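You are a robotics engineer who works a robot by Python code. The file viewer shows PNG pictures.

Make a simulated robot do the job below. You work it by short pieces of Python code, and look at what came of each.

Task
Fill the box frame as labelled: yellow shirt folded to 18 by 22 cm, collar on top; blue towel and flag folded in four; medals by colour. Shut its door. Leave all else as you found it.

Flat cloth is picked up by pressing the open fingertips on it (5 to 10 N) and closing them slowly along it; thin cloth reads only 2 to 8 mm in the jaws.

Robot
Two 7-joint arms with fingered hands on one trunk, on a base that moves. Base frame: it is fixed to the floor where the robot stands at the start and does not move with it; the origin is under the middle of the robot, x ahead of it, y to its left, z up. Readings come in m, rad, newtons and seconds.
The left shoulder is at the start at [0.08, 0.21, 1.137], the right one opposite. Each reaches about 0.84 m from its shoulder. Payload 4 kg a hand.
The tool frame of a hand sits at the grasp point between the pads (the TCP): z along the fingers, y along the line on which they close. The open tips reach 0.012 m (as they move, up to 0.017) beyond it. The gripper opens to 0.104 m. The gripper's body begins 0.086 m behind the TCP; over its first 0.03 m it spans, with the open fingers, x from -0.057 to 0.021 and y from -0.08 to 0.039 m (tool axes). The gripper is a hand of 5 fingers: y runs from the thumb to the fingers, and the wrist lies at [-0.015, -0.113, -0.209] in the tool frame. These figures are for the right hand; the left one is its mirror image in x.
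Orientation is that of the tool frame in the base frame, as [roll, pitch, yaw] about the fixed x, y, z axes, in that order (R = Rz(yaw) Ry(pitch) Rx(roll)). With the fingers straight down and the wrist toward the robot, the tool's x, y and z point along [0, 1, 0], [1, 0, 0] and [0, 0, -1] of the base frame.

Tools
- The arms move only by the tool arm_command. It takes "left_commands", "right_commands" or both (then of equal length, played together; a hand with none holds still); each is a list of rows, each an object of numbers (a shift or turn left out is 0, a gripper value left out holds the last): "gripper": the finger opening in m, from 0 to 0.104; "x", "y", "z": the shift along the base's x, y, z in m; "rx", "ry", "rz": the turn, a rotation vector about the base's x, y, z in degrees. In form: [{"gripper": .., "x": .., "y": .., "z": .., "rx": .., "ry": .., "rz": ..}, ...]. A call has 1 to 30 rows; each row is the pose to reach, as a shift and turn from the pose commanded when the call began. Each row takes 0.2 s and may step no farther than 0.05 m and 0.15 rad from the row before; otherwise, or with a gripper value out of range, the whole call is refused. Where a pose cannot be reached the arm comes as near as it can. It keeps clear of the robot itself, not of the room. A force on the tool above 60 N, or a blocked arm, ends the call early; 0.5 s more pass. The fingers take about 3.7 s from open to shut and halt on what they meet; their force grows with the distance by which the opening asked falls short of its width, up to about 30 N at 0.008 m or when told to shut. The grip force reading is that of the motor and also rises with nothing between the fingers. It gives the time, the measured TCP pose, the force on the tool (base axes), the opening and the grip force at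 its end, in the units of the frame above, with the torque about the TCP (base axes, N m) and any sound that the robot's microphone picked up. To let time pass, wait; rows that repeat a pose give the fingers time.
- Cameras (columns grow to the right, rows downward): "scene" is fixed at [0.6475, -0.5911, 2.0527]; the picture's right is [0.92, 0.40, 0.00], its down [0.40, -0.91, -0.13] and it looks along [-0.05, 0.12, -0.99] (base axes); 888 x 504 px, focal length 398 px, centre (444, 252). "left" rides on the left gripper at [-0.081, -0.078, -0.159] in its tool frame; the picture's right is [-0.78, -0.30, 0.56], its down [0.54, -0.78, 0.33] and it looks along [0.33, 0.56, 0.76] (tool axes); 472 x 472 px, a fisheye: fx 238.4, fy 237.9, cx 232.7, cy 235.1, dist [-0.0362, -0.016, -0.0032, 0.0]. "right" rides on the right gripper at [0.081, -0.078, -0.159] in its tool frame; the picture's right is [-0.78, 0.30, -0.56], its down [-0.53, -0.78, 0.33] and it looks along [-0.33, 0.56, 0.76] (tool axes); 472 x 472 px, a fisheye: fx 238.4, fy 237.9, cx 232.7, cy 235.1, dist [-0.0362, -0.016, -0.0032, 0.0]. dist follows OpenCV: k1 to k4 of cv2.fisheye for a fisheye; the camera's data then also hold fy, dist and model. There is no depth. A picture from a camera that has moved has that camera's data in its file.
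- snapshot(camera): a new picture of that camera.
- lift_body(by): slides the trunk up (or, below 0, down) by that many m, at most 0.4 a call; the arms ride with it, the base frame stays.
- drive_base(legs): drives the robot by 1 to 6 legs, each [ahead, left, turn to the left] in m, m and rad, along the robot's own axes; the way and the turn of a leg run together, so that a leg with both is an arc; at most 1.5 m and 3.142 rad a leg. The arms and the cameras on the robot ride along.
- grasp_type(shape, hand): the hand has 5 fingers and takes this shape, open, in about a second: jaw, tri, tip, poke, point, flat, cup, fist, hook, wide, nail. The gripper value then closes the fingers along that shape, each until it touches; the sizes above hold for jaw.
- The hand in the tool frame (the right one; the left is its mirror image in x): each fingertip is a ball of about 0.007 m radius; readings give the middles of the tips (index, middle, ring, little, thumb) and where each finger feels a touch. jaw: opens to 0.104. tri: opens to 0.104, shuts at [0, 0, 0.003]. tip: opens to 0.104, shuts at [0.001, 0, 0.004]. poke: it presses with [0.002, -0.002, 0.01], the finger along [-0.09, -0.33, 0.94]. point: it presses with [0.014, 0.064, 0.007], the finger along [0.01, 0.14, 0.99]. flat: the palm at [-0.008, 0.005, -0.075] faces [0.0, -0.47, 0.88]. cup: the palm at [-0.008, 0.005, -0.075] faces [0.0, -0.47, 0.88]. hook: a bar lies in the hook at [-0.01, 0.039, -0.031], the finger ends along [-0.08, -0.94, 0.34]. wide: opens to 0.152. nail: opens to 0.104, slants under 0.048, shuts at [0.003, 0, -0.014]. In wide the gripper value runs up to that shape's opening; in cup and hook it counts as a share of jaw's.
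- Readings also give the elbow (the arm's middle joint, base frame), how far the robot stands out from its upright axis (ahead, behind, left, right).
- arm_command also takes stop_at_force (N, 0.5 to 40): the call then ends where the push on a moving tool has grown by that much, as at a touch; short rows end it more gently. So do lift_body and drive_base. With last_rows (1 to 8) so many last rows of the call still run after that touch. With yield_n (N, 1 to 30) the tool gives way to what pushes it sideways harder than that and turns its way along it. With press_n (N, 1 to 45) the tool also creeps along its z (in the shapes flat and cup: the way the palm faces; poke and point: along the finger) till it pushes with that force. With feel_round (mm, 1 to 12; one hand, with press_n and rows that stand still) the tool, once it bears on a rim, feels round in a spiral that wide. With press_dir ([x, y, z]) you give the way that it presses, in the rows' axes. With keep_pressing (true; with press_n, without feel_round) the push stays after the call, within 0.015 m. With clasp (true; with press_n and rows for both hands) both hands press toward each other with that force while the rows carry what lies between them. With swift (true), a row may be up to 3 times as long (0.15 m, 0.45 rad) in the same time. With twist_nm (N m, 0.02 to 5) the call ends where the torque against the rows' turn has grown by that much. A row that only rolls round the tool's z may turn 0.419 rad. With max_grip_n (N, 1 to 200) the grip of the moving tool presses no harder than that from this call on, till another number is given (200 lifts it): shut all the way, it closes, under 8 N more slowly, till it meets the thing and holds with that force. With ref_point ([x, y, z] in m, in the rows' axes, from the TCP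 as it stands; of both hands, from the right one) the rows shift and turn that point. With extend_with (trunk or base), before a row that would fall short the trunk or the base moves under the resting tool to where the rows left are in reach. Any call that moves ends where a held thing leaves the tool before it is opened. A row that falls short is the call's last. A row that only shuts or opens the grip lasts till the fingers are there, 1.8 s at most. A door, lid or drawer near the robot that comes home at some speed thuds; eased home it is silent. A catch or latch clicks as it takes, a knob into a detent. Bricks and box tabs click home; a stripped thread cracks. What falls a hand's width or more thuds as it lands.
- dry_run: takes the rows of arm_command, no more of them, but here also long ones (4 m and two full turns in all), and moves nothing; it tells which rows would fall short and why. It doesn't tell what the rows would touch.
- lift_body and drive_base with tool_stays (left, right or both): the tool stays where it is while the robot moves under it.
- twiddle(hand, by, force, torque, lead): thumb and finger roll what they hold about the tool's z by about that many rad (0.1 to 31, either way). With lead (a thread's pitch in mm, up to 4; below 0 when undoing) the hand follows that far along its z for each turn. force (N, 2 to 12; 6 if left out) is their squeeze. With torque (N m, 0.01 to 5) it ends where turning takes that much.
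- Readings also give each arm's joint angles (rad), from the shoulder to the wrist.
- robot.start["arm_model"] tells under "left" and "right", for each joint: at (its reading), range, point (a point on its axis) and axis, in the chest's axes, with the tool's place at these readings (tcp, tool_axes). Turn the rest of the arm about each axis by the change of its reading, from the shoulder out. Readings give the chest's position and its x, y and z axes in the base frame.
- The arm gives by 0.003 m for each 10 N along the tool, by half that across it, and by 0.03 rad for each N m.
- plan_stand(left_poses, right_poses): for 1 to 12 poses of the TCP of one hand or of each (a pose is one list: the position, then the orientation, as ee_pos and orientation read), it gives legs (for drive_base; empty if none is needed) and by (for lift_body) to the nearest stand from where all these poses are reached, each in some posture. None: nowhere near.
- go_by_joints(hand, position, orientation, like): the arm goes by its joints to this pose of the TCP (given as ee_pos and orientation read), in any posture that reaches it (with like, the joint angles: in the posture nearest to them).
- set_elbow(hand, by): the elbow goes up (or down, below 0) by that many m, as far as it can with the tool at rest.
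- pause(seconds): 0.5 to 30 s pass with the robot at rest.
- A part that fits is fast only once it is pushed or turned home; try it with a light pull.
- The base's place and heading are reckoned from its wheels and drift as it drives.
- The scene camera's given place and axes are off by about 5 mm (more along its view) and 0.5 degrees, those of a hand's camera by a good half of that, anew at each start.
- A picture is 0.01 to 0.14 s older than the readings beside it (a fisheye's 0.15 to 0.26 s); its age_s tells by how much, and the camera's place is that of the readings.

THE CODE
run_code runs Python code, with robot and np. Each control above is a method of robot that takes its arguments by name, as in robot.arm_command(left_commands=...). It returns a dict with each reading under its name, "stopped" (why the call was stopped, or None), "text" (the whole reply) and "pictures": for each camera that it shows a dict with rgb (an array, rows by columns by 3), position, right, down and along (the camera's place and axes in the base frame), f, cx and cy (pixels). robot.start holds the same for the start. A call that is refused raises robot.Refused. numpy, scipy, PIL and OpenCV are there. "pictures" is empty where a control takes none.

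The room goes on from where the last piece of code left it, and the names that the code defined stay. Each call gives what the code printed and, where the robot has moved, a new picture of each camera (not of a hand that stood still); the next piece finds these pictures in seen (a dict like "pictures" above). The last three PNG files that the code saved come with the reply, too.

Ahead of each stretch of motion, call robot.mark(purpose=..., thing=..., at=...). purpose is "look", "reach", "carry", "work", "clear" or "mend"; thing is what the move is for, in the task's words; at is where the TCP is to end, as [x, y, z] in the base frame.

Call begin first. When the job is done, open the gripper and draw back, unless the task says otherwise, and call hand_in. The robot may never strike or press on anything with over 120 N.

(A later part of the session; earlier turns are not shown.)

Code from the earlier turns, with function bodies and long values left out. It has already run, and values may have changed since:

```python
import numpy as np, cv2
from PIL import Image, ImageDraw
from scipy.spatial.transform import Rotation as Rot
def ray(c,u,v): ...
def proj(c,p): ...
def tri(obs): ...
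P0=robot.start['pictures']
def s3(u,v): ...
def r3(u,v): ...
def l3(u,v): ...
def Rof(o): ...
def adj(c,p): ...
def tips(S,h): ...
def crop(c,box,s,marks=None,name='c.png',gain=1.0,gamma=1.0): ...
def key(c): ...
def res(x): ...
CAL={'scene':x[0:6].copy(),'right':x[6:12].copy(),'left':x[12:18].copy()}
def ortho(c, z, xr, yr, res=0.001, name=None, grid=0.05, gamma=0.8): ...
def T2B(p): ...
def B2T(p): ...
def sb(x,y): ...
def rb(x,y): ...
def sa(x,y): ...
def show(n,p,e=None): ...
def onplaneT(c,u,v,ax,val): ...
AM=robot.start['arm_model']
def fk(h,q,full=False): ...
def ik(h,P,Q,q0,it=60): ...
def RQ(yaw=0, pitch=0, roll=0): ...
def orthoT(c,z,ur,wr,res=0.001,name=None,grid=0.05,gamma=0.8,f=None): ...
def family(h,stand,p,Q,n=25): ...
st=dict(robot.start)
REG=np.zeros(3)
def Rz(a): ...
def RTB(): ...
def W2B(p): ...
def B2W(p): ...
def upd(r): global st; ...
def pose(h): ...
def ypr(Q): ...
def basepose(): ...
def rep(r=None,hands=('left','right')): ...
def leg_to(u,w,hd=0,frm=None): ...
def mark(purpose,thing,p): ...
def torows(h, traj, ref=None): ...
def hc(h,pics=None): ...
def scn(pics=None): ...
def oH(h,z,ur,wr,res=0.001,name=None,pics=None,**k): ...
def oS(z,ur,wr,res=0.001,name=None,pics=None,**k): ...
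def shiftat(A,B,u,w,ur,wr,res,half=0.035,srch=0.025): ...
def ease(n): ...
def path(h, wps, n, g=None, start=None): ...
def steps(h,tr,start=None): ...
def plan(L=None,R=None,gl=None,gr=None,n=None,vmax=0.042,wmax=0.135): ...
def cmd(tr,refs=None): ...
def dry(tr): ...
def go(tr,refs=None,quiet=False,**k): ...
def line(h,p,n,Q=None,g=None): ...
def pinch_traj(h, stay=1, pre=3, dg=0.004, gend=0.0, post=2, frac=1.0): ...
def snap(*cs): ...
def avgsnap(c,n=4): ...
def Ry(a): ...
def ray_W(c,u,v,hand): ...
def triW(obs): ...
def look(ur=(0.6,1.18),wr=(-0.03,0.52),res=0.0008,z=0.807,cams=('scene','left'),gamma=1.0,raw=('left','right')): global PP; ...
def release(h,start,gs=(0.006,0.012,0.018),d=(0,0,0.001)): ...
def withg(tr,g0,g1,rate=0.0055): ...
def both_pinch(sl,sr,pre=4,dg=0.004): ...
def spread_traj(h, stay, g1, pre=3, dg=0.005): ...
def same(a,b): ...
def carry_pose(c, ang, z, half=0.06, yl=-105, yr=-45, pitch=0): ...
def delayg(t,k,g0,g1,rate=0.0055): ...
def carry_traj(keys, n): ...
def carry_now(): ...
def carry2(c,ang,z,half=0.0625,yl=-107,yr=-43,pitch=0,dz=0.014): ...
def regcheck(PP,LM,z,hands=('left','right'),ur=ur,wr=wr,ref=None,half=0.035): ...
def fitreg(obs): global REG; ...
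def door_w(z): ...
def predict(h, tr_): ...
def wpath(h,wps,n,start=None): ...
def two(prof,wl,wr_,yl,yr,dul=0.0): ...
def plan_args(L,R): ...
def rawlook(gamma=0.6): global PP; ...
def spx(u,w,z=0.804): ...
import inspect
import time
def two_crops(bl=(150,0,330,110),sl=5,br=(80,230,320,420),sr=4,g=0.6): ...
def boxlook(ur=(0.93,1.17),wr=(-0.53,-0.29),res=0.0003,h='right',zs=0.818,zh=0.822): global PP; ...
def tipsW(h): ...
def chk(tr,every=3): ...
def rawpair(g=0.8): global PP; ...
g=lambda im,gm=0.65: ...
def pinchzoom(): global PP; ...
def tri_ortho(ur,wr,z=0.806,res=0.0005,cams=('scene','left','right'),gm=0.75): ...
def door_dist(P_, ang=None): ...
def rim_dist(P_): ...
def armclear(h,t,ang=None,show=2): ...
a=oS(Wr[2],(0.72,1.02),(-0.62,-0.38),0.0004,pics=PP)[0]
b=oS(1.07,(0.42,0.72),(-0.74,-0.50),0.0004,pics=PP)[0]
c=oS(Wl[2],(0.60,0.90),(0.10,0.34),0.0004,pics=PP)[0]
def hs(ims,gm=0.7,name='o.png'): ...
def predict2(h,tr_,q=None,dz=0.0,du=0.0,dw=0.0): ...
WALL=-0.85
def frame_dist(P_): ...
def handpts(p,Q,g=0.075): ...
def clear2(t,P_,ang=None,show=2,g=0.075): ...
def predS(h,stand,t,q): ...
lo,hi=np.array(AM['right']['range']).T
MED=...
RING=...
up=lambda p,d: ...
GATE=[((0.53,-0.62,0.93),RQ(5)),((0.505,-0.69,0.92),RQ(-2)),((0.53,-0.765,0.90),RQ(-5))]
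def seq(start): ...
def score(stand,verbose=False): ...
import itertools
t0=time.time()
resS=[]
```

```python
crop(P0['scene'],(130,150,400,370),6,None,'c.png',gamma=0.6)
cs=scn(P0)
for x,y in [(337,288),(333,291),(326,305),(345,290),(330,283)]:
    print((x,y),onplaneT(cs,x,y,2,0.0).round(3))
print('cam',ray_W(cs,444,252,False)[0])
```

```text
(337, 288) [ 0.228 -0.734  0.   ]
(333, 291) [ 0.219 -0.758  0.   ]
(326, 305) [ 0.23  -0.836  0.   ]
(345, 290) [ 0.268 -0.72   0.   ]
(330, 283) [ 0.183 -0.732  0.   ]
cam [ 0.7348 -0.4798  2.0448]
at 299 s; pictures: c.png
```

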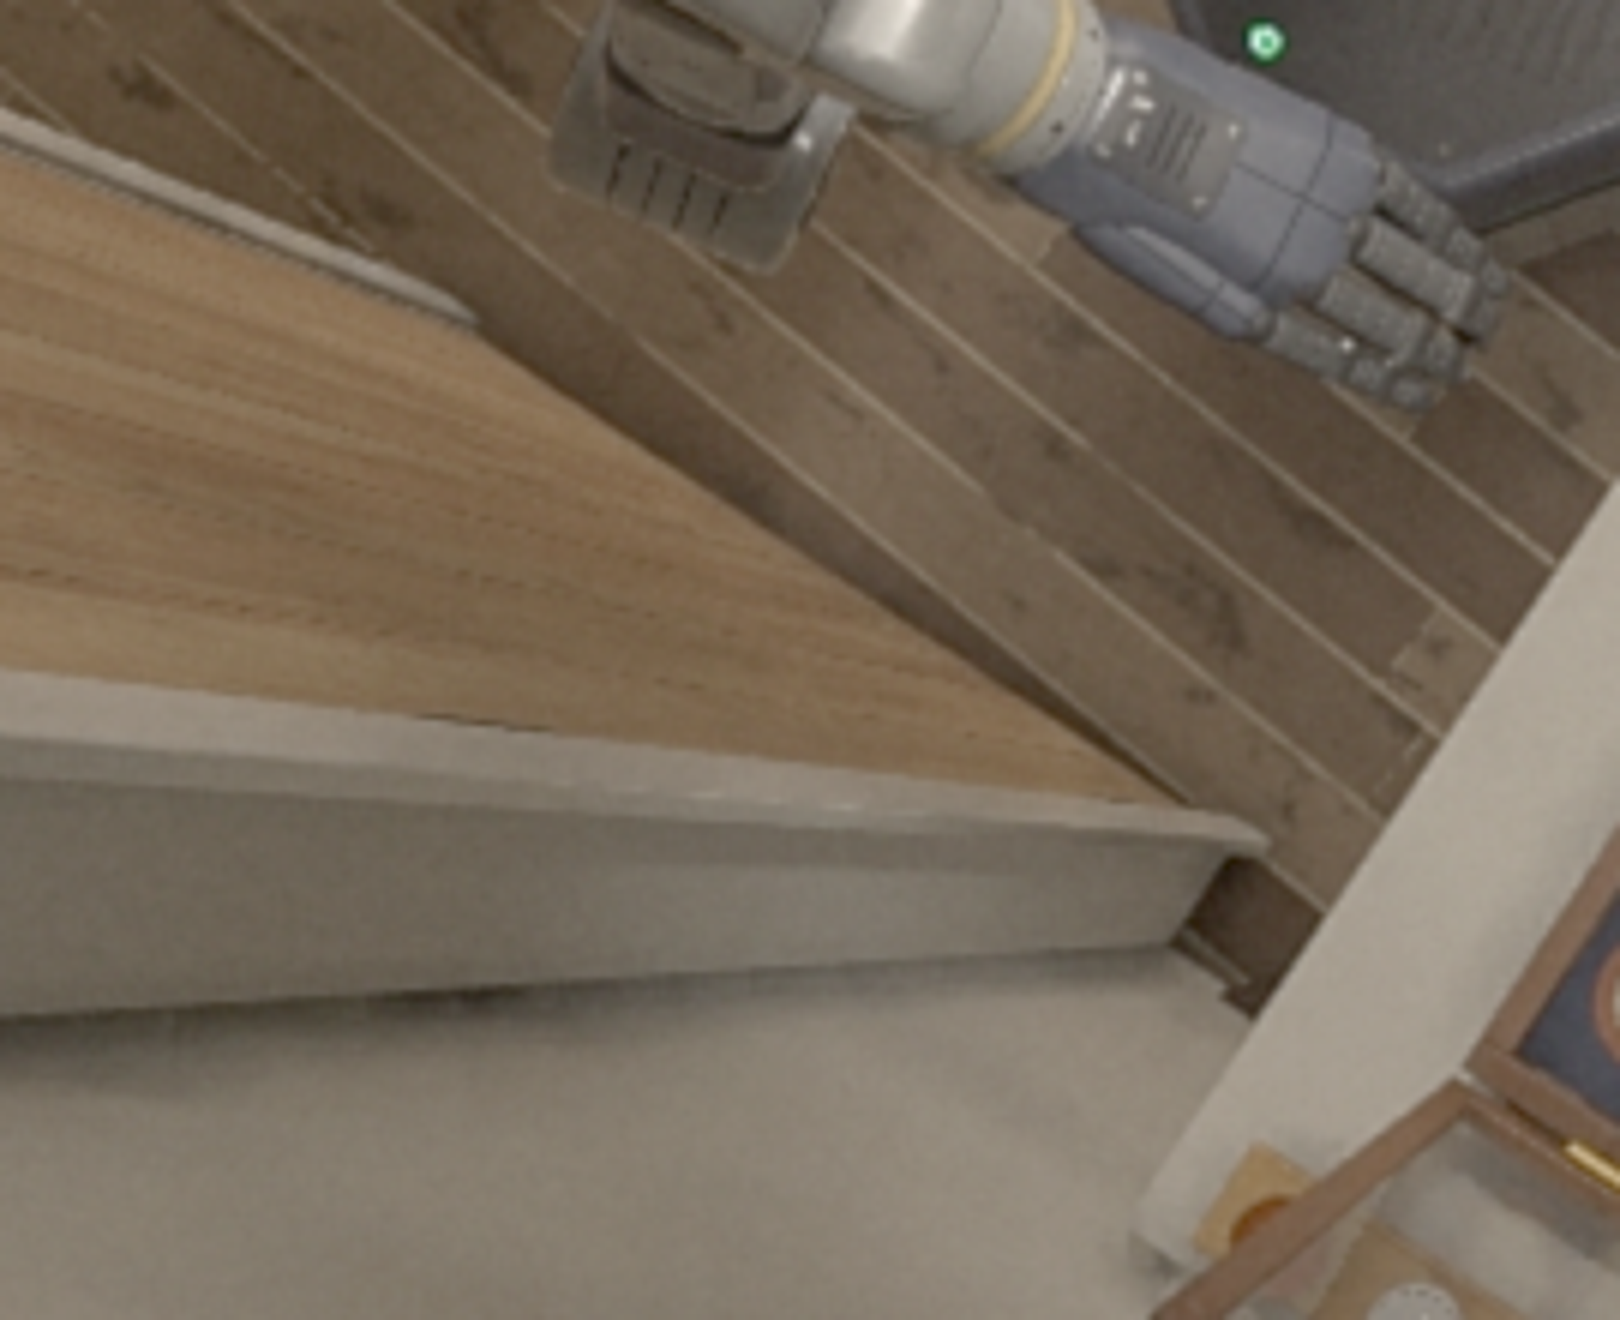

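```python
def frame_dist(P_): return np.hypot(max(P_[0]-0.25,0),max(P_[1]+0.733,0))
def Rx(a): return Rot.from_euler('x',a,degrees=True).as_matrix()
def QM(yaw,lean,pitch=0): return RQ(yaw,pitch,-lean)   # lean>0: the wrist leans to the hand's left
Qm=QM(35,22);print((Qm@[0,0,-1]).round(2),(Qm@[0.081,-0.078,-0.159]).round(3),(Qm@[-0.015,-0.113,-0.209]).round(3))
def swivel(h,stand,q,dzel):
    u,w,hd,zc=stand;P_,Q_,ps,ax=fk(h,q,True);z1=ps[3][2]+dzel
    for _ in range(60):
        p,R,ps,ax=fk(h,q,True);J=np.vstack([np.cross(ax,p-ps).T,ax.T]);n=np.linalg.svd(J)[2][-1]
        dzq=(fk(h,q+1e-4*n,True)[2][3][2]-ps[3][2])/1e-4;e=z1-ps[3][2]
        if abs(e)<1e-3: break
        q,_=ik(h,P_,Q_,q+n*np.clip(e/dzq,-0.08,0.08))
    return q
GATE=[((0.55,-0.60,0.925),QM(25,20)),((0.517,-0.68,0.915),QM(20,20)),((0.53,-0.765,0.895),QM(30,22))]
def seq(start,names=('bronze','silver','gold')):
    segs=[]
    def add(wps,n):
        nonlocal start
        t=wpath('right',wps,n,start=start);segs.append(t);start=t[-1][:2]
    add([((0.68,-0.53,0.96),QM(20,15))]+GATE+[(up(MED[names[0]],0.04),Qm),(MED[names[0]],Qm)],14)
    for k,nx in zip(names,list(names[1:])+[None]):
        add([(up(MED[k],0.04),Qm)]+GATE[::-1]+[(up(RING[k],0.06),Qm),(RING[k],Qm)],14)
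        if nx: add([(up(RING[k],0.06),Qm)]+GATE+[(up(MED[nx],0.04),Qm),(MED[nx],Qm)],14)
    return segs
def score(stand,dzel=0,names=('bronze','silver','gold'),full=False):
    q=np.array(st['right_joint angles']);u,w,hd,zc=stand;Rb=Rz(np.radians(hd))
    if dzel: q=swivel('right',stand,q,dzel)
    P_,Q_=fk('right',q)
    segs=seq((np.array([u,w,zc])+Rb@P_,Rb@Q_),names);t=sum(segs,[]);P_=predS('right',stand,t,q)
    if full: return t,P_
    q_=np.array([x[3] for x in P_]);marg=np.minimum(q_-lo,hi-q_).min(0);d=[]
    for (E,Wr,e,_) in P_[4:]:
        pts=list(zip([E+(Wr-E)*s for s in np.linspace(0,1,7)],[0.06,0.045,0.04,0.04,0.04,0.04,0.045]))
        d.append((min(door_dist(x)-r_-0.012 for x,r_ in pts),min(x[1]-WALL-r_ for x,r_ in pts[:-1]),min(frame_dist(x)-r_ for x,r_ in pts),E[2]))
    d=np.array(d)
    return max(x[2] for x in P_),marg.min(),int(marg.argmin()),d.min(0),np.abs(q_[:,5]).min(),q_[:,3].min()
t0=time.time();resS=[]
for u,w,hd,zc,de in itertools.product((0.16,0.20,0.24,0.28),(-0.12,-0.16,-0.20,-0.24),(0,-12,-25,-38),(1.11,1.19),(0,-0.06)):
    s=score((u,w,hd,zc),de)
    if s[0]<0.002 and s[1]>0.05: resS.append(((u,w,hd,zc,de),s))
resS.sort(key=lambda x:-min(x[1][3][0]+0.02,x[1][3][2]))
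for k,s in resS[:14]: print(k,'marg %.2f j%d'%s[1:3],'door,wall,frame,elz',s[3].round(3),'|q6| %.2f q4 %.2f'%s[4:])
print(time.time()-t0)
```

```text
[-0.21  0.31  0.93] [-0.141  0.066  0.117] [-0.129 -0.012  0.199]
(0.28, -0.16, -12, 1.11, -0.06) marg 0.08 j0 door,wall,frame,elz [0.028 0.036 0.041 0.877] |q6| 1.24 q4 0.92
(0.28, -0.12, -12, 1.11, -0.06) marg 0.11 j0 door,wall,frame,elz [0.021 0.042 0.053 0.875] |q6| 1.25 q4 0.68
(0.24, -0.12, -12, 1.11, -0.06) marg 0.21 j0 door,wall,frame,elz [0.02  0.042 0.041 0.893] |q6| 1.19 q4 0.46
(0.28, -0.12, -25, 1.11, -0.06) marg 0.37 j3 door,wall,frame,elz [0.02  0.041 0.034 0.909] |q6| 1.17 q4 0.40
(0.24, -0.12, -12, 1.19, -0.06) marg 0.06 j0 door,wall,frame,elz [0.014 0.043 0.044 0.931] |q6| 1.06 q4 0.26
(0.28, -0.12, -25, 1.19, -0.06) marg 0.13 j3 door,wall,frame,elz [0.012 0.042 0.036 0.945] |q6| 1.04 q4 0.17
(0.24, -0.16, -12, 1.11, -0.06) marg 0.18 j0 door,wall,frame,elz [0.028 0.036 0.028 0.894] |q6| 1.18 q4 0.75
(0.16, -0.16, 0, 1.11, -0.06) marg 0.10 j0 door,wall,frame,elz [0.024 0.038 0.025 0.903] |q6| 1.15 q4 0.47
(0.28, -0.16, -25, 1.19, -0.06) marg 0.24 j0 door,wall,frame,elz [0.026 0.037 0.022 0.943] |q6| 1.01 q4 0.57
(0.28, -0.16, -25, 1.11, -0.06) marg 0.39 j3 door,wall,frame,elz [0.028 0.035 0.02  0.906] |q6| 1.15 q4 0.71
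(0.2, -0.16, -12, 1.19, -0.06) marg 0.15 j0 door,wall,frame,elz [0.023 0.037 0.018 0.95 ] |q6| 0.99 q4 0.34
(0.2, -0.16, -12, 1.11, -0.06) marg 0.29 j0 door,wall,frame,elz [0.026 0.036 0.016 0.91 ] |q6| 1.13 q4 0.52
(0.28, -0.12, -25, 1.11, 0) marg 0.27 j0 door,wall,frame,elz [0.021 0.038 0.016 0.981] |q6| 0.96 q4 0.40
(0.28, -0.12, -25, 1.19, 0) marg 0.13 j3 door,wall,frame,elz [0.014 0.039 0.015 1.033] |q6| 0.71 q4 0.17
20.396339654922485
at 299 s; pictures: none, as the robot has not moved
```

```python
pre=plan(R=[((0.80,-0.37,1.02),QM(25,12))],gr=0.066,vmax=0.035);chk(pre)
qpre=predict('right',pre['right'])[-1][3]
def score2(stand,dzel=0,names=('bronze','silver','gold'),full=False,q=None):
    q=qpre.copy() if q is None else q;u,w,hd,zc=stand;Rb=Rz(np.radians(hd))
    if dzel: q=swivel('right',stand,q,dzel)
    P_,Q_=fk('right',q);s0=(np.array([u,w,zc])+Rb@P_,Rb@Q_)
    segs=seq(s0,names);t=sum(segs,[]);P_=predS('right',stand,t,q)
    if full: return t,P_
    q_=np.array([x[3] for x in P_]);marg=np.minimum(q_-lo,hi-q_).min(0);d=[]
    for (E,Wr,e,_) in P_:
        pts=list(zip([E+(Wr-E)*s for s in np.linspace(0,1,7)],[0.06,0.045,0.04,0.04,0.04,0.04,0.045]))
        d.append((min(door_dist(x)-r_-0.012 for x,r_ in pts),min(x[1]-WALL-r_ for x,r_ in pts[:-1]),min(frame_dist(x)-r_ for x,r_ in pts),min(np.hypot(max(0.492-x[0],0),x[2]-0.801)-r_ for x,r_ in pts),min(rim_dist(x)-r_ for x,r_ in pts)))
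    d=np.array(d)
    return max(x[2] for x in P_),marg.min(),int(marg.argmin()),d.min(0),np.abs(q_[:,5]).min(),q_[:,3].min(),s0[0]
resS=[]
for u,w,hd,zc,de in itertools.product((0.24,0.27,0.30),(-0.12,-0.15,-0.18),(-12,-18,-24),(1.11,1.15,1.19),(0,-0.04,-0.08)):
    s=score2((u,w,hd,zc),de)
    if s[0]<0.002 and s[1]>0.12: resS.append(((u,w,hd,zc,de),s))
resS.sort(key=lambda x:-min(x[1][3][0]+0.02,x[1][3][2]))
for k,s in resS[:12]+[x for x in resS if x[0][4]==0][:5]+[x for x in resS if x[0][3]==1.19][:5]: print(k,'marg %.2f j%d'%s[1:3],'door,wall,frame,table,rim',s[3].round(3),'|q6| %.2f q4 %.2f'%s[4:6],s[6].round(2))
```

```text
every row is in reach
right 9 elbow z min 1.075 elbow w -0.648 -0.635 end [ 0.56 -0.64  1.12] wrist end [ 0.69 -0.39  1.23] err 0.0000
(0.3, -0.12, -18, 1.11, -0.08) marg 0.19 j0 door,wall,frame,table,rim [0.022 0.042 0.048 0.109 0.145] |q6| 1.23 q4 0.68 [ 0.69 -0.44  0.94]
(0.27, -0.12, -12, 1.11, -0.08) marg 0.13 j0 door,wall,frame,table,rim [0.021 0.042 0.048 0.11  0.144] |q6| 1.23 q4 0.63 [ 0.69 -0.39  0.94]
(0.3, -0.12, -24, 1.15, -0.08) marg 0.26 j0 door,wall,frame,table,rim [0.02  0.042 0.04  0.151 0.149] |q6| 1.12 q4 0.50 [ 0.66 -0.47  0.98]
(0.27, -0.12, -18, 1.15, -0.08) marg 0.19 j0 door,wall,frame,table,rim [0.02  0.042 0.04  0.151 0.149] |q6| 1.12 q4 0.46 [ 0.66 -0.44  0.98]
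(0.3, -0.12, -24, 1.11, -0.08) marg 0.34 j5 door,wall,frame,table,rim [0.022 0.041 0.04  0.126 0.147] |q6| 1.19 q4 0.56 [ 0.66 -0.47  0.94]
(0.24, -0.12, -12, 1.11, -0.08) marg 0.20 j0 door,wall,frame,table,rim [0.02  0.041 0.04  0.126 0.146] |q6| 1.19 q4 0.46 [ 0.66 -0.39  0.94]
(0.27, -0.12, -18, 1.11, -0.08) marg 0.27 j0 door,wall,frame,table,rim [0.021 0.041 0.039 0.126 0.147] |q6| 1.19 q4 0.52 [ 0.66 -0.44  0.94]
(0.3, -0.15, -18, 1.11, -0.08) marg 0.16 j0 door,wall,frame,table,rim [0.027 0.037 0.039 0.097 0.142] |q6| 1.22 q4 0.87 [ 0.69 -0.47  0.94]
(0.24, -0.12, -12, 1.15, -0.08) marg 0.12 j0 door,wall,frame,table,rim [0.019 0.042 0.04  0.153 0.149] |q6| 1.12 q4 0.39 [ 0.66 -0.39  0.98]
(0.3, -0.12, -24, 1.19, -0.08) marg 0.18 j0 door,wall,frame,table,rim [0.018 0.043 0.041 0.172 0.149] |q6| 1.06 q4 0.39 [ 0.66 -0.47  1.02]
(0.27, -0.12, -24, 1.15, -0.08) marg 0.23 j3 door,wall,frame,table,rim [0.017 0.041 0.032 0.165 0.149] |q6| 1.09 q4 0.27 [ 0.63 -0.47  0.98]
(0.24, -0.12, -18, 1.15, -0.08) marg 0.16 j3 door,wall,frame,table,rim [0.015 0.041 0.032 0.164 0.149] |q6| 1.09 q4 0.20 [ 0.63 -0.44  0.98]
(0.3, -0.12, -24, 1.11, 0) marg 0.18 j0 door,wall,frame,table,rim [0.023 0.039 0.022 0.184 0.149] |q6| 1.00 q4 0.56 [ 0.66 -0.47  0.94]
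(0.3, -0.12, -24, 1.15, 0) marg 0.13 j0 door,wall,frame,table,rim [0.022 0.039 0.021 0.194 0.149] |q6| 0.88 q4 0.50 [ 0.66 -0.47  0.98]
(0.27, -0.12, -24, 1.11, 0) marg 0.28 j0 door,wall,frame,table,rim [0.021 0.038 0.016 0.189 0.149] |q6| 0.98 q4 0.36 [ 0.63 -0.47  0.94]
(0.27, -0.12, -24, 1.15, 0) marg 0.23 j3 door,wall,frame,table,rim [0.019 0.039 0.015 0.196 0.149] |q6| 0.86 q4 0.27 [ 0.63 -0.47  0.98]
(0.24, -0.12, -18, 1.11, 0) marg 0.20 j0 door,wall,frame,table,rim [0.02  0.038 0.015 0.189 0.149] |q6| 0.99 q4 0.30 [ 0.63 -0.44  0.94]
(0.3, -0.12, -24, 1.19, -0.08) marg 0.18 j0 door,wall,frame,table,rim [0.018 0.043 0.041 0.172 0.149] |q6| 1.06 q4 0.39 [ 0.66 -0.47  1.02]
(0.3, -0.15, -24, 1.19, -0.08) marg 0.13 j0 door,wall,frame,table,rim [0.025 0.038 0.029 0.164 0.149] |q6| 1.03 q4 0.64 [ 0.66 -0.5   1.02]
(0.27, -0.15, -24, 1.19, -0.08) marg 0.24 j0 door,wall,frame,table,rim [0.024 0.038 0.021 0.175 0.149] |q6| 1.00 q4 0.46 [ 0.63 -0.5   1.02]
(0.24, -0.15, -18, 1.19, -0.08) marg 0.18 j0 door,wall,frame,table,rim [0.023 0.038 0.021 0.175 0.149] |q6| 1.00 q4 0.41 [ 0.63 -0.47  1.02]
(0.24, -0.15, -24, 1.19, -0.08) marg 0.14 j3 door,wall,frame,table,rim [0.02  0.038 0.013 0.182 0.149] |q6| 0.99 q4 0.17 [ 0.6  -0.5   1.02]
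at 299 s; pictures: scene
```

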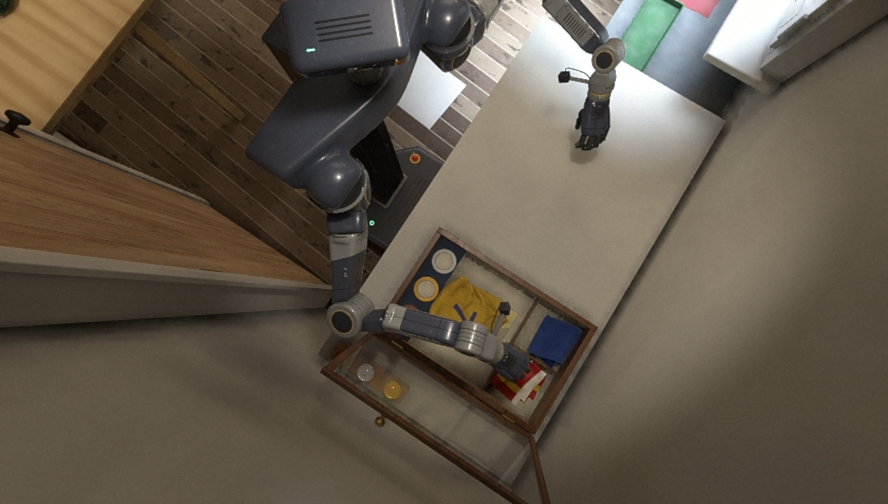

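```python
mark('reach','bronze medal',(0.67,-0.47,1.02))
r=go(pre,quiet=True)
Pshirt=snap();REGshirt=REG.copy();Pshirt['scene']=avgsnap('scene',5)
r=robot.set_elbow(hand='right',by=-0.08);rep(r,('right',))
leg=leg_to(0.30,-0.135,-23);print(leg)
r=robot.drive_base(legs=[leg]);rep(r)
PP=snap()
ur=(0.45,1.18);wr=(-0.86,-0.25)
obs=regcheck(PP,[(0.663,-0.386),(0.663,-0.485),(0.663,-0.584)],0.844,ur=ur,wr=wr,ref=Pshirt,half=0.042)
rawpair()
```

```text
stopped: None t 302.3
right [ 0.7999 -0.3692  1.0199] [ 24.9   0.1 -11.8] F [ 1.5 -1.9 -1.1] g 0.0666 0.1 el [ 0.57 -0.6   1.04] q [ 0.81  1.08 -1.04  2.05  0.8  -1.72  0.3 ]
base [ 0.329 -0.192 -0.043] chest z 1.1913
[-0.039675716751522185, 0.05033824925898095, -0.4006743974528696]
stopped: None t 304.0
left [ 0.8619 -0.028   0.9287] [-78.4   0.1  -0.2] F [-0.2 -1.2  1.3] g 0.0395 0.1 el [0.62 0.28 1.19] q [ 1.33  1.54 -1.73  1.54  2.06 -0.97 -0.94]
right [ 0.6633 -0.4864  1.0194] [  1.3   0.  -11.9] F [ 1.  -1.5 -0.1] g 0.0666 0.1 el [ 0.36 -0.61  1.04] q [ 0.81  1.08 -1.04  2.05  0.8  -1.72  0.3 ]
base [  0.298  -0.135 -23.821] chest z 1.1913
at 304 s; pictures: scene, right, left, b.png
```

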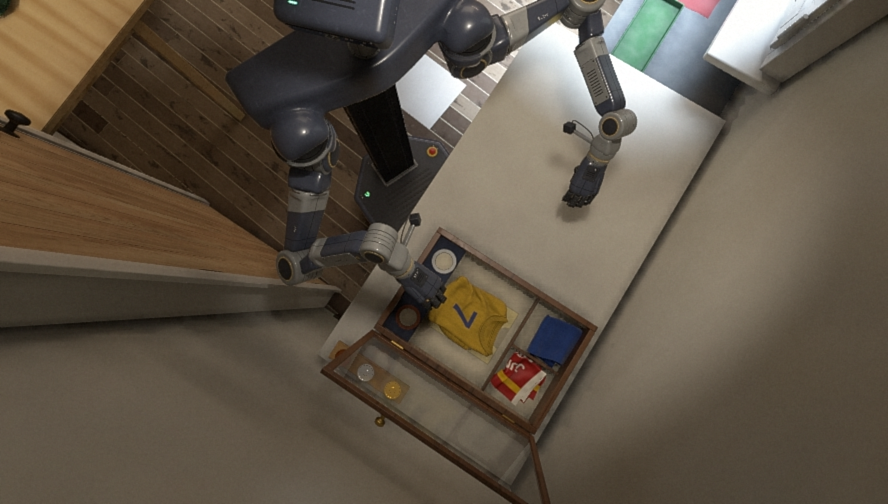

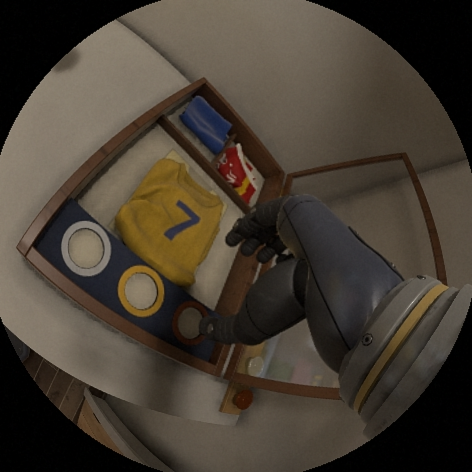

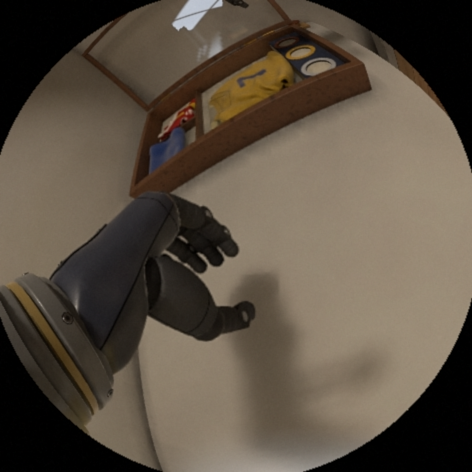

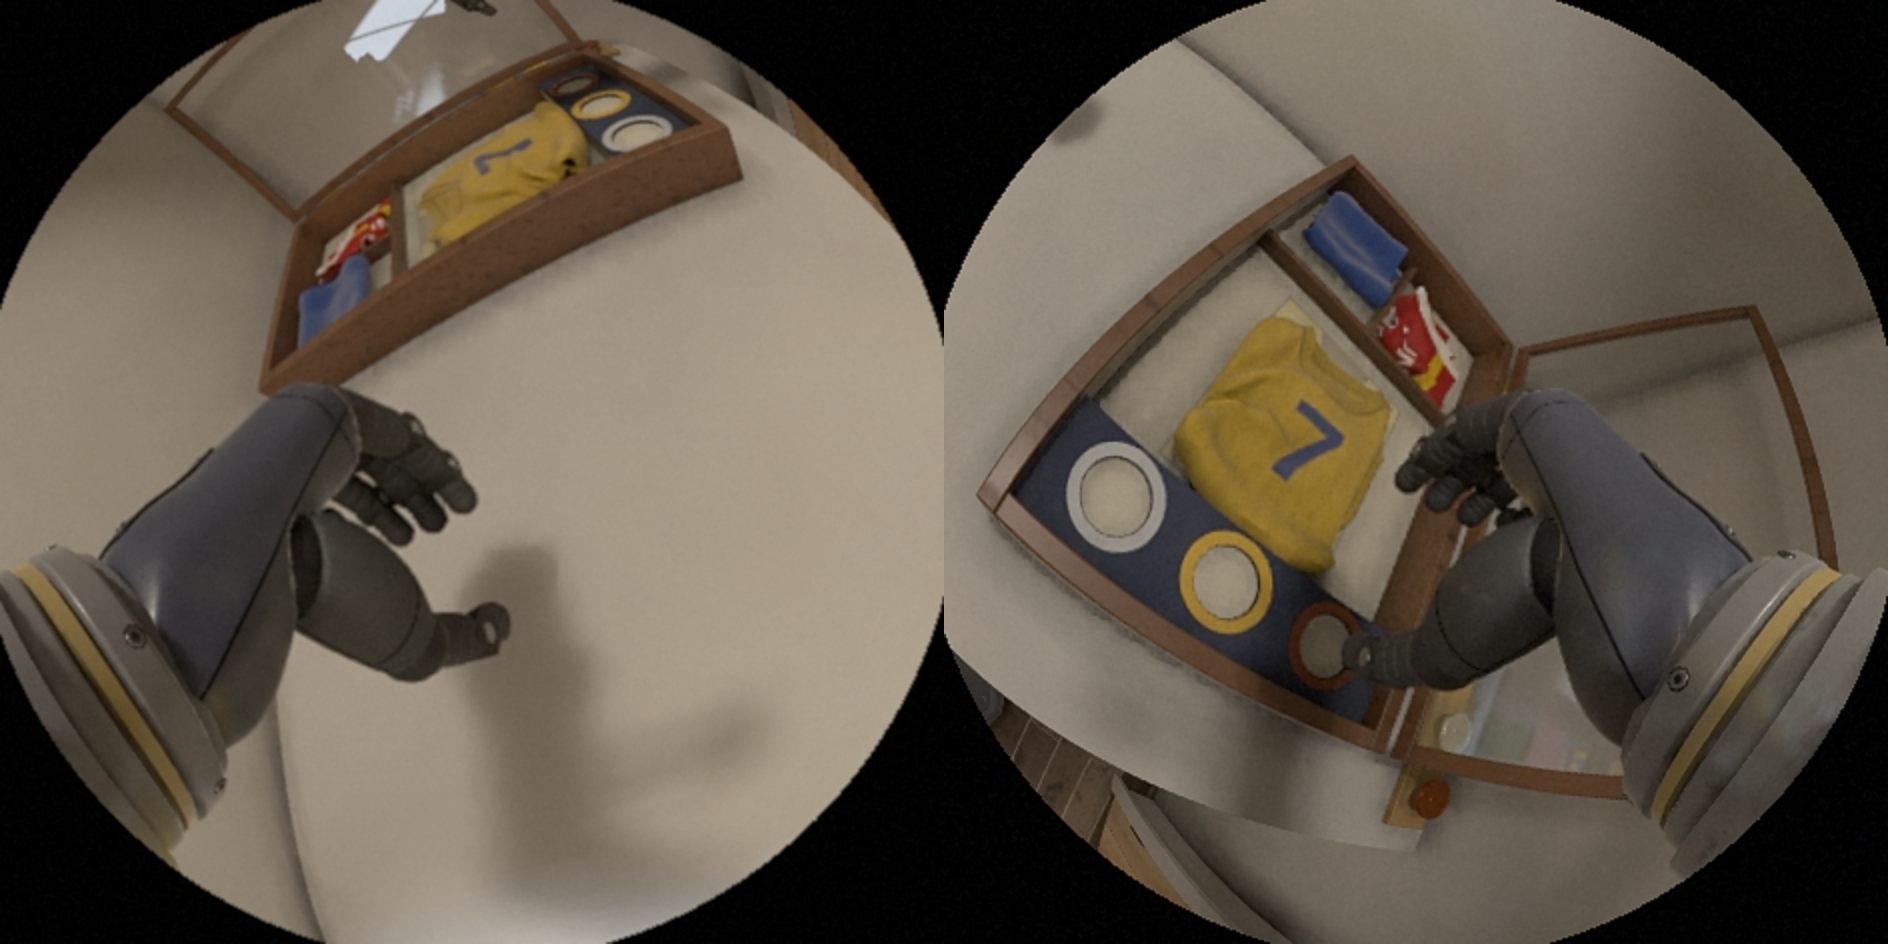

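```python
PP['right']=avgsnap('right',5);PP['scene']=avgsnap('scene',5);PP['left']=avgsnap('left',5)
Pview1=dict(PP)
ur=(0.48,0.98);wr=(-0.86,-0.28)
hs([oS(0.843,ur,wr,0.0006,pics=PP)[0],oH('right',0.843,ur,wr,0.0006,pics=PP)[0]])
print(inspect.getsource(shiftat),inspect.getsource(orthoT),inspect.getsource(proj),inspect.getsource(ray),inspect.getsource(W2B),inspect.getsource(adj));print(CAL)
```

```text
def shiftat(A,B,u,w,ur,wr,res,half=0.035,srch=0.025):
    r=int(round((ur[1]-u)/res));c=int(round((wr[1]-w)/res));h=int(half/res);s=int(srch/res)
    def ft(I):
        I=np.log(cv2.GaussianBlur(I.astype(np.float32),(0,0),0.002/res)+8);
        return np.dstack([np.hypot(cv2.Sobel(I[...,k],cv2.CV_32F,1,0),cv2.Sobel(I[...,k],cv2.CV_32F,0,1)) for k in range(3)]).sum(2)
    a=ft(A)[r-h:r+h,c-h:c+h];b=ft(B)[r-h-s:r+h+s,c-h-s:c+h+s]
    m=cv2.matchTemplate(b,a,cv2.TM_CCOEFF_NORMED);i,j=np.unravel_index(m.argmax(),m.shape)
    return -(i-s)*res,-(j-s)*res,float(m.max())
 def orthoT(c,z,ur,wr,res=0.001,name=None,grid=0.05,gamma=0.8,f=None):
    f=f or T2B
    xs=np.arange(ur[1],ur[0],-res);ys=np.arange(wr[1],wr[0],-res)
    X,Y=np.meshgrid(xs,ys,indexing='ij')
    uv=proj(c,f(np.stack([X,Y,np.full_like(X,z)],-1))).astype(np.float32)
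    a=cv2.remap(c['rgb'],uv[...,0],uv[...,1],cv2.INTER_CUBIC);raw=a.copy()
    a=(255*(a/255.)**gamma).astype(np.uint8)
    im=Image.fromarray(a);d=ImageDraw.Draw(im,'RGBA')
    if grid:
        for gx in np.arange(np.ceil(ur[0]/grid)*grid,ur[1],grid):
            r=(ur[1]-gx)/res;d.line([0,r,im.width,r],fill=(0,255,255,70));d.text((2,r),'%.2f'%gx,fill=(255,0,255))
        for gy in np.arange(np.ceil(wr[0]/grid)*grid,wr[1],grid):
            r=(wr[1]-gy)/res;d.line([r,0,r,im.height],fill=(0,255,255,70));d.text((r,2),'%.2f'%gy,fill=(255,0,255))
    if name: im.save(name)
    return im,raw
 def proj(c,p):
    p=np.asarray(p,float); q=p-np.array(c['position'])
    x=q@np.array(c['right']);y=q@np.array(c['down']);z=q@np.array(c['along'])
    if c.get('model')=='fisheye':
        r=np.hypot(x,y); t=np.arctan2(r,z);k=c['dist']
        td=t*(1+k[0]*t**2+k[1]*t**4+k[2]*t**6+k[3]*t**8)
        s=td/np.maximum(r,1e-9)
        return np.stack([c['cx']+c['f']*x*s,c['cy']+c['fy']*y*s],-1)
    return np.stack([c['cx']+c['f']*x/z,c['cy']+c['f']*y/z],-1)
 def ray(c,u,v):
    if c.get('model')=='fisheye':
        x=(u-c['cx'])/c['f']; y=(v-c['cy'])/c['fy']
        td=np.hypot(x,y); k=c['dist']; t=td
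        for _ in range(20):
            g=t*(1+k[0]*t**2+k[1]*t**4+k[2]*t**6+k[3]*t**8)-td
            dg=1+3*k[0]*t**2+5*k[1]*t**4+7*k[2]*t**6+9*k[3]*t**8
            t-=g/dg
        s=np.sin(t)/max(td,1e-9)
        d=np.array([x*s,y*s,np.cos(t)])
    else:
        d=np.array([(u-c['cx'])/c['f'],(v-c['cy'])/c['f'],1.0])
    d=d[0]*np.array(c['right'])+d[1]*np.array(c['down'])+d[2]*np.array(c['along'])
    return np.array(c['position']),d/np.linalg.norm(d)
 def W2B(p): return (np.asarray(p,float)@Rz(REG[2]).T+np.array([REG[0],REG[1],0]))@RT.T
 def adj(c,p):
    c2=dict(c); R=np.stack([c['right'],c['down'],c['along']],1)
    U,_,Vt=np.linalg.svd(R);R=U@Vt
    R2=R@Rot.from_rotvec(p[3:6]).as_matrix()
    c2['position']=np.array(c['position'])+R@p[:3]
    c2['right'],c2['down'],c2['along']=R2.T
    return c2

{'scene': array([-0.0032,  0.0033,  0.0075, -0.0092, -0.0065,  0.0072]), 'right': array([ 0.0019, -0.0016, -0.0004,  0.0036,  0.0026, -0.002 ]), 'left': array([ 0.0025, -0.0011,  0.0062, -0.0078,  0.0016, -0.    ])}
at 304 s; pictures: o.png
```

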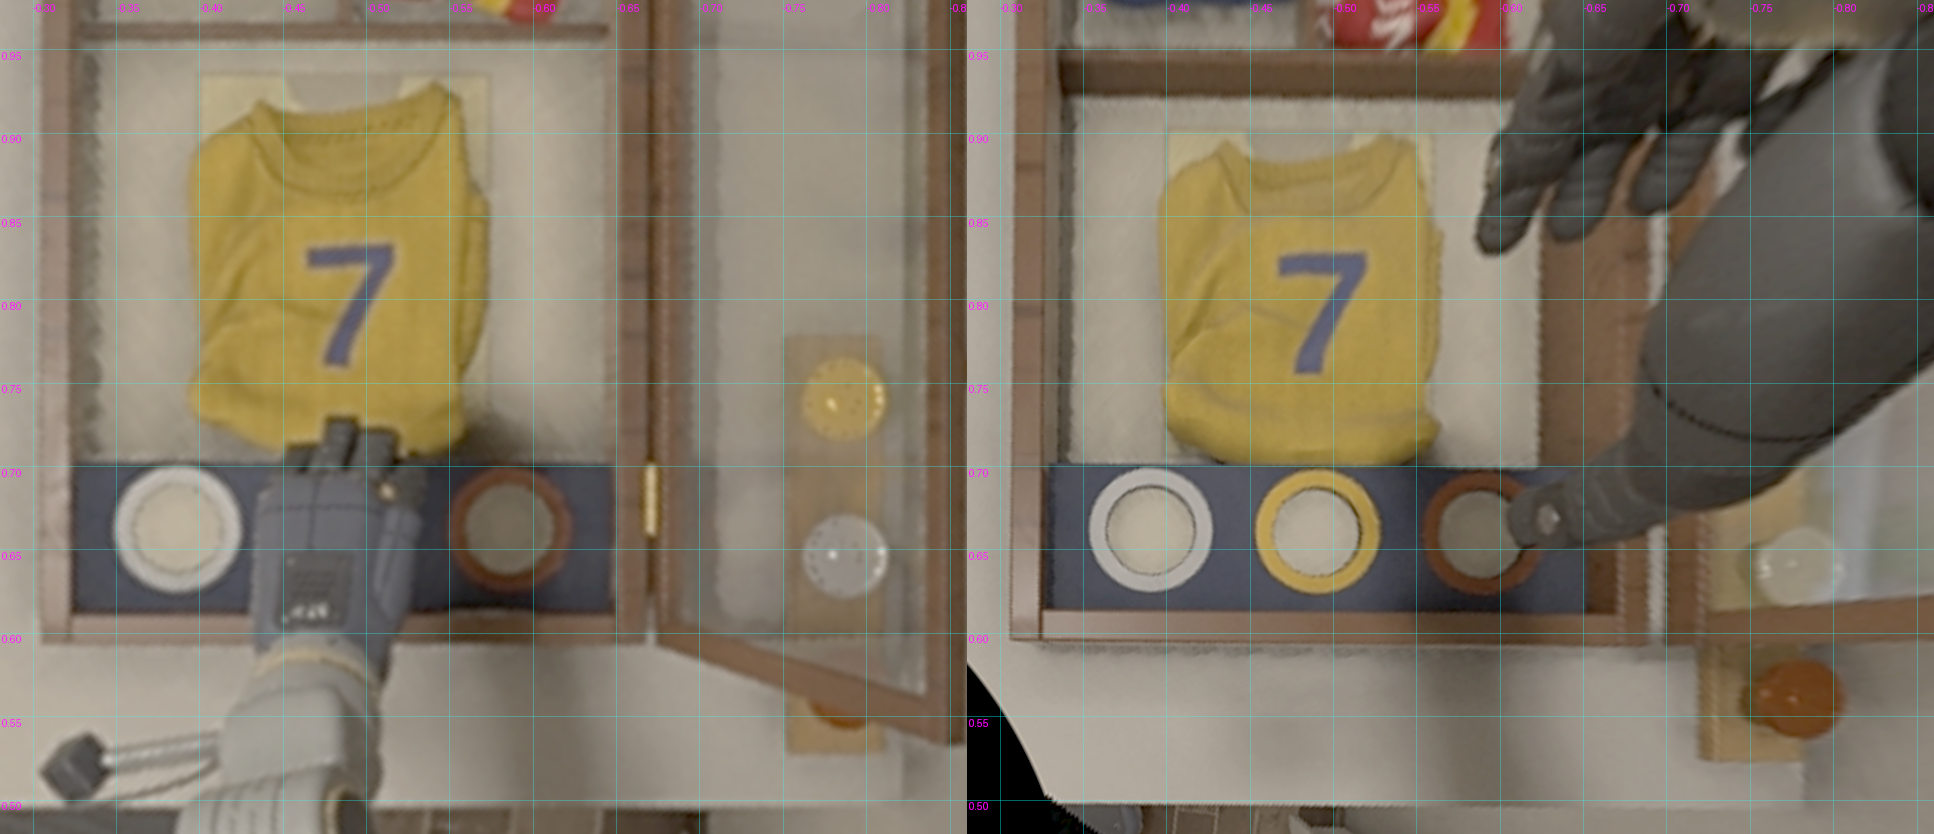

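```python
fitreg([(0.6625,-0.387,-0.0005,-0.004),(0.662,-0.586,-0.002,-0.002),(0.662,-0.486,-0.001,-0.004)])
REGview1=REG.copy()
wps=[((0.57,-0.585,0.955),QM(15,18)),((0.52,-0.675,0.925),QM(22,20)),((0.53,-0.745,0.905),QM(33,22))]
tr=plan(R=wps,vmax=0.03);chk(tr)
rows=clear2(tr['right'],predict2('right',tr['right']),show=2,g=0.066)
```

```text
REG [ 0.0018 -0.0051 -0.0018]
every row is in reach
right 16 elbow z min 0.974 elbow w -0.603 -0.526 end [ 0.19 -0.57  1.  ] wrist end [ 0.4  -0.75  1.1 ] err 0.0000
door 0.146 wall 0.187 frame 0.105 [ 0.66 -0.49  1.01] el [ 0.35 -0.6   1.03] [ 0.86  1.05 -1.06  2.06  0.8  -1.69  0.25] 0.0000
door 0.126 wall 0.192 frame 0.089 [ 0.63 -0.51  1.  ] el [ 0.31 -0.6   1.02] [ 1.    0.98 -1.1   2.11  0.82 -1.64  0.11] 0.0000
door 0.098 wall 0.209 frame 0.092 [ 0.61 -0.54  0.98] el [ 0.26 -0.58  1.  ] [ 1.21  0.89 -1.15  2.14  0.86 -1.56 -0.13] 0.0000
door 0.064 wall 0.235 frame 0.118 [ 0.58 -0.57  0.96] el [ 0.22 -0.56  0.98] [ 1.43  0.81 -1.2   2.11  0.94 -1.48 -0.42] 0.0000
door 0.023 wall 0.201 frame 0.134 [ 0.55 -0.62  0.94] el [ 0.18 -0.53  0.97] [ 1.62  0.78 -1.21  2.03  1.06 -1.44 -0.73] 0.0000
door 0.003 wall 0.155 frame 0.103 [ 0.52 -0.66  0.93] el [ 0.17 -0.53  0.98] [ 1.7   0.8  -1.19  1.89  1.19 -1.42 -0.99] 0.0000
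door 0.009 wall 0.106 frame 0.071 [ 0.52 -0.7   0.92] el [ 0.17 -0.54  0.99] [ 1.65  0.85 -1.15  1.7   1.29 -1.39 -1.21] 0.0000
door 0.018 wall 0.066 frame 0.050 [ 0.53 -0.73  0.91] el [ 0.18 -0.56  1.  ] [ 1.58  0.9  -1.11  1.52  1.37 -1.38 -1.39] 0.0000
door 0.021 wall 0.052 frame 0.046 [ 0.53 -0.74  0.9 ] el [ 0.19 -0.57  1.  ] [ 1.55  0.93 -1.1   1.45  1.4  -1.38 -1.45] 0.0000
at 304 s; pictures: scene
```

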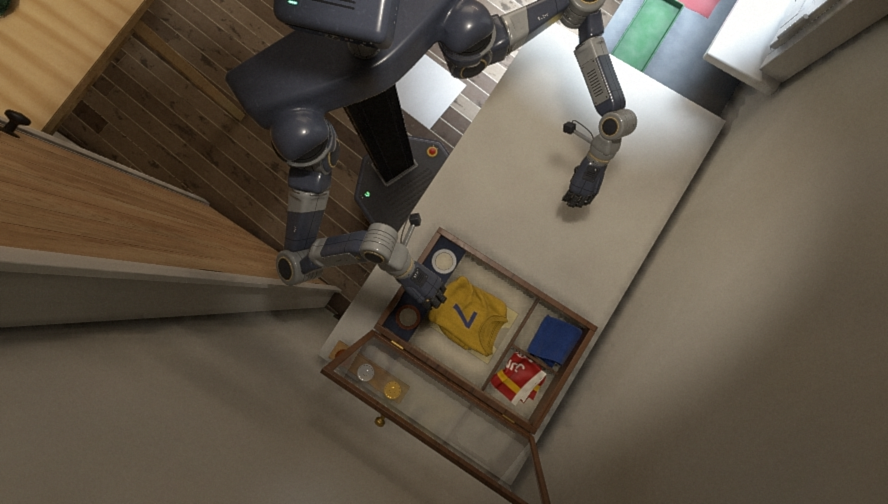

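```python
wps=[((0.56,-0.585,0.955),QM(15,18)),((0.512,-0.665,0.925),QM(22,20)),((0.527,-0.748,0.905),QM(33,22))]
tr=plan(R=wps,vmax=0.03);chk(tr)
rows=clear2(tr['right'],predict2('right',tr['right']),show=0,g=0.066);print(np.array([x[:3] for x in rows]).min(0))
mark('reach','bronze medal',(0.527,-0.748,0.905))
r=go(tr)
PP=snap();PP['right']=avgsnap('right',5);Pview2=dict(PP)
crop(PP['right'],(0,0,472,472),2,None,'b.png',gamma=0.7)
crop(PP['right'],(130,130,330,330),5,None,'c.png',gamma=0.7)
```

```text
every row is in reach
right 17 elbow z min 0.970 elbow w -0.604 -0.516 end [ 0.19 -0.57  1.01] wrist end [ 0.4  -0.76  1.1 ] err 0.0000
[0.0091 0.0493 0.0434]
stopped: None t 308.4
  > right joints allow a turn about the tool's z of: [5.411, -2.269]
right [ 0.5261 -0.7483  0.9049] [ 33.    0.2 -22. ] F [ 1.6 -0.7  0.5] g 0.0666 0.0 el [ 0.2  -0.56  0.99] q [ 1.51  0.86 -0.98  1.46  1.32 -1.46 -1.48]
base [  0.297  -0.133 -23.57 ] chest z 1.1915
at 308 s; pictures: scene, right, b.png, c.png
```

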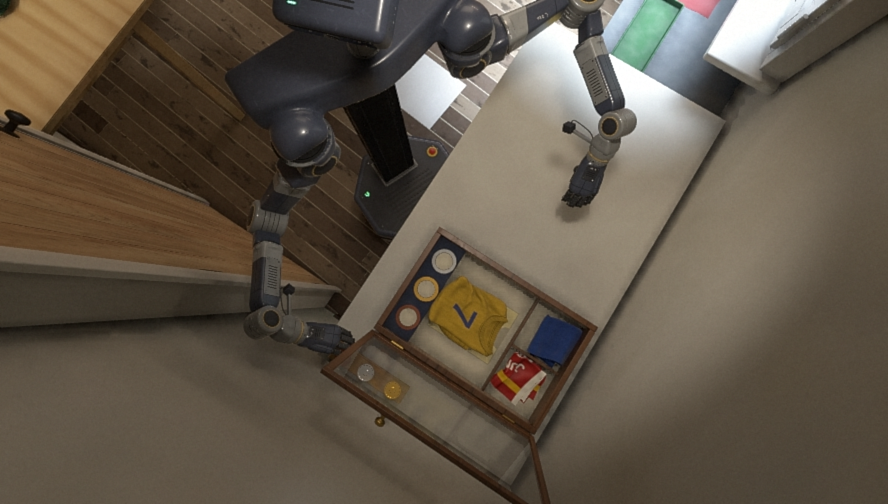

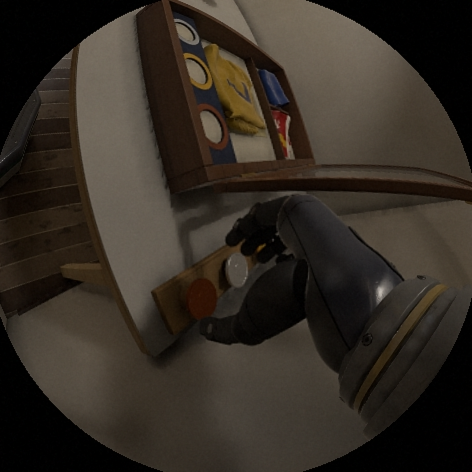

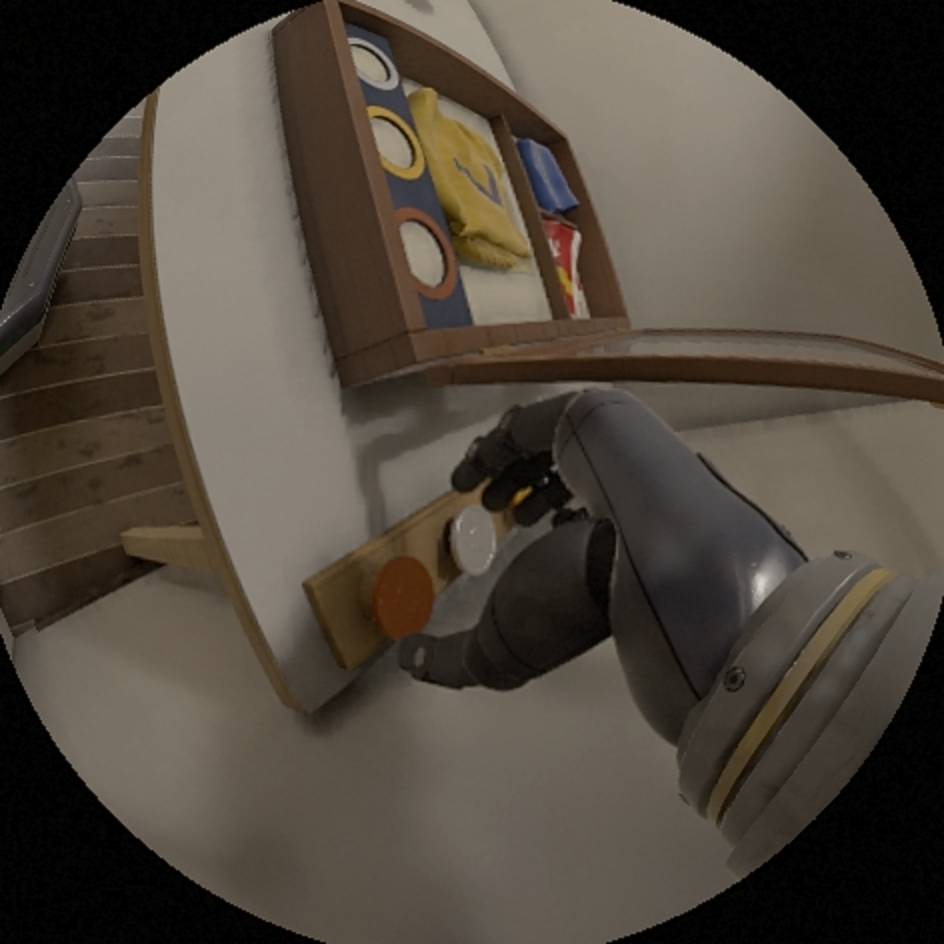

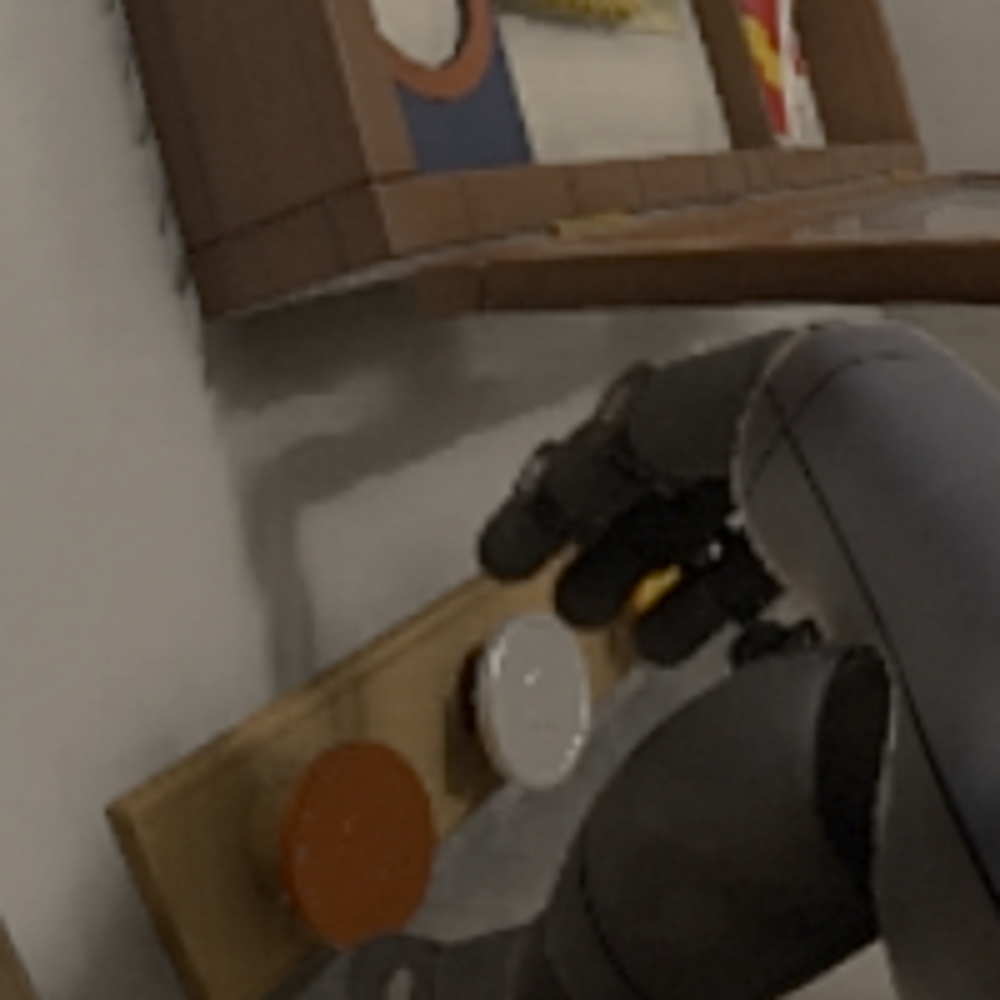

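```python
c2=hc('right',Pview2);c1=hc('right',Pview1);Ssc=avgsnap('scene',8);cs=scn({'scene':Ssc})
a=crop(Pview2['right'],(145,235,265,345),9,None,None,gamma=0.5);b=crop(Pview1['right'],(215,350,280,425),12,None,None,gamma=0.5)
im=Image.new('RGB',(a.width+b.width,max(a.height,b.height)));im.paste(a,(0,0));im.paste(b,(a.width,0));im.save('c.png')
```

```text
at 308 s; pictures: c.png
```

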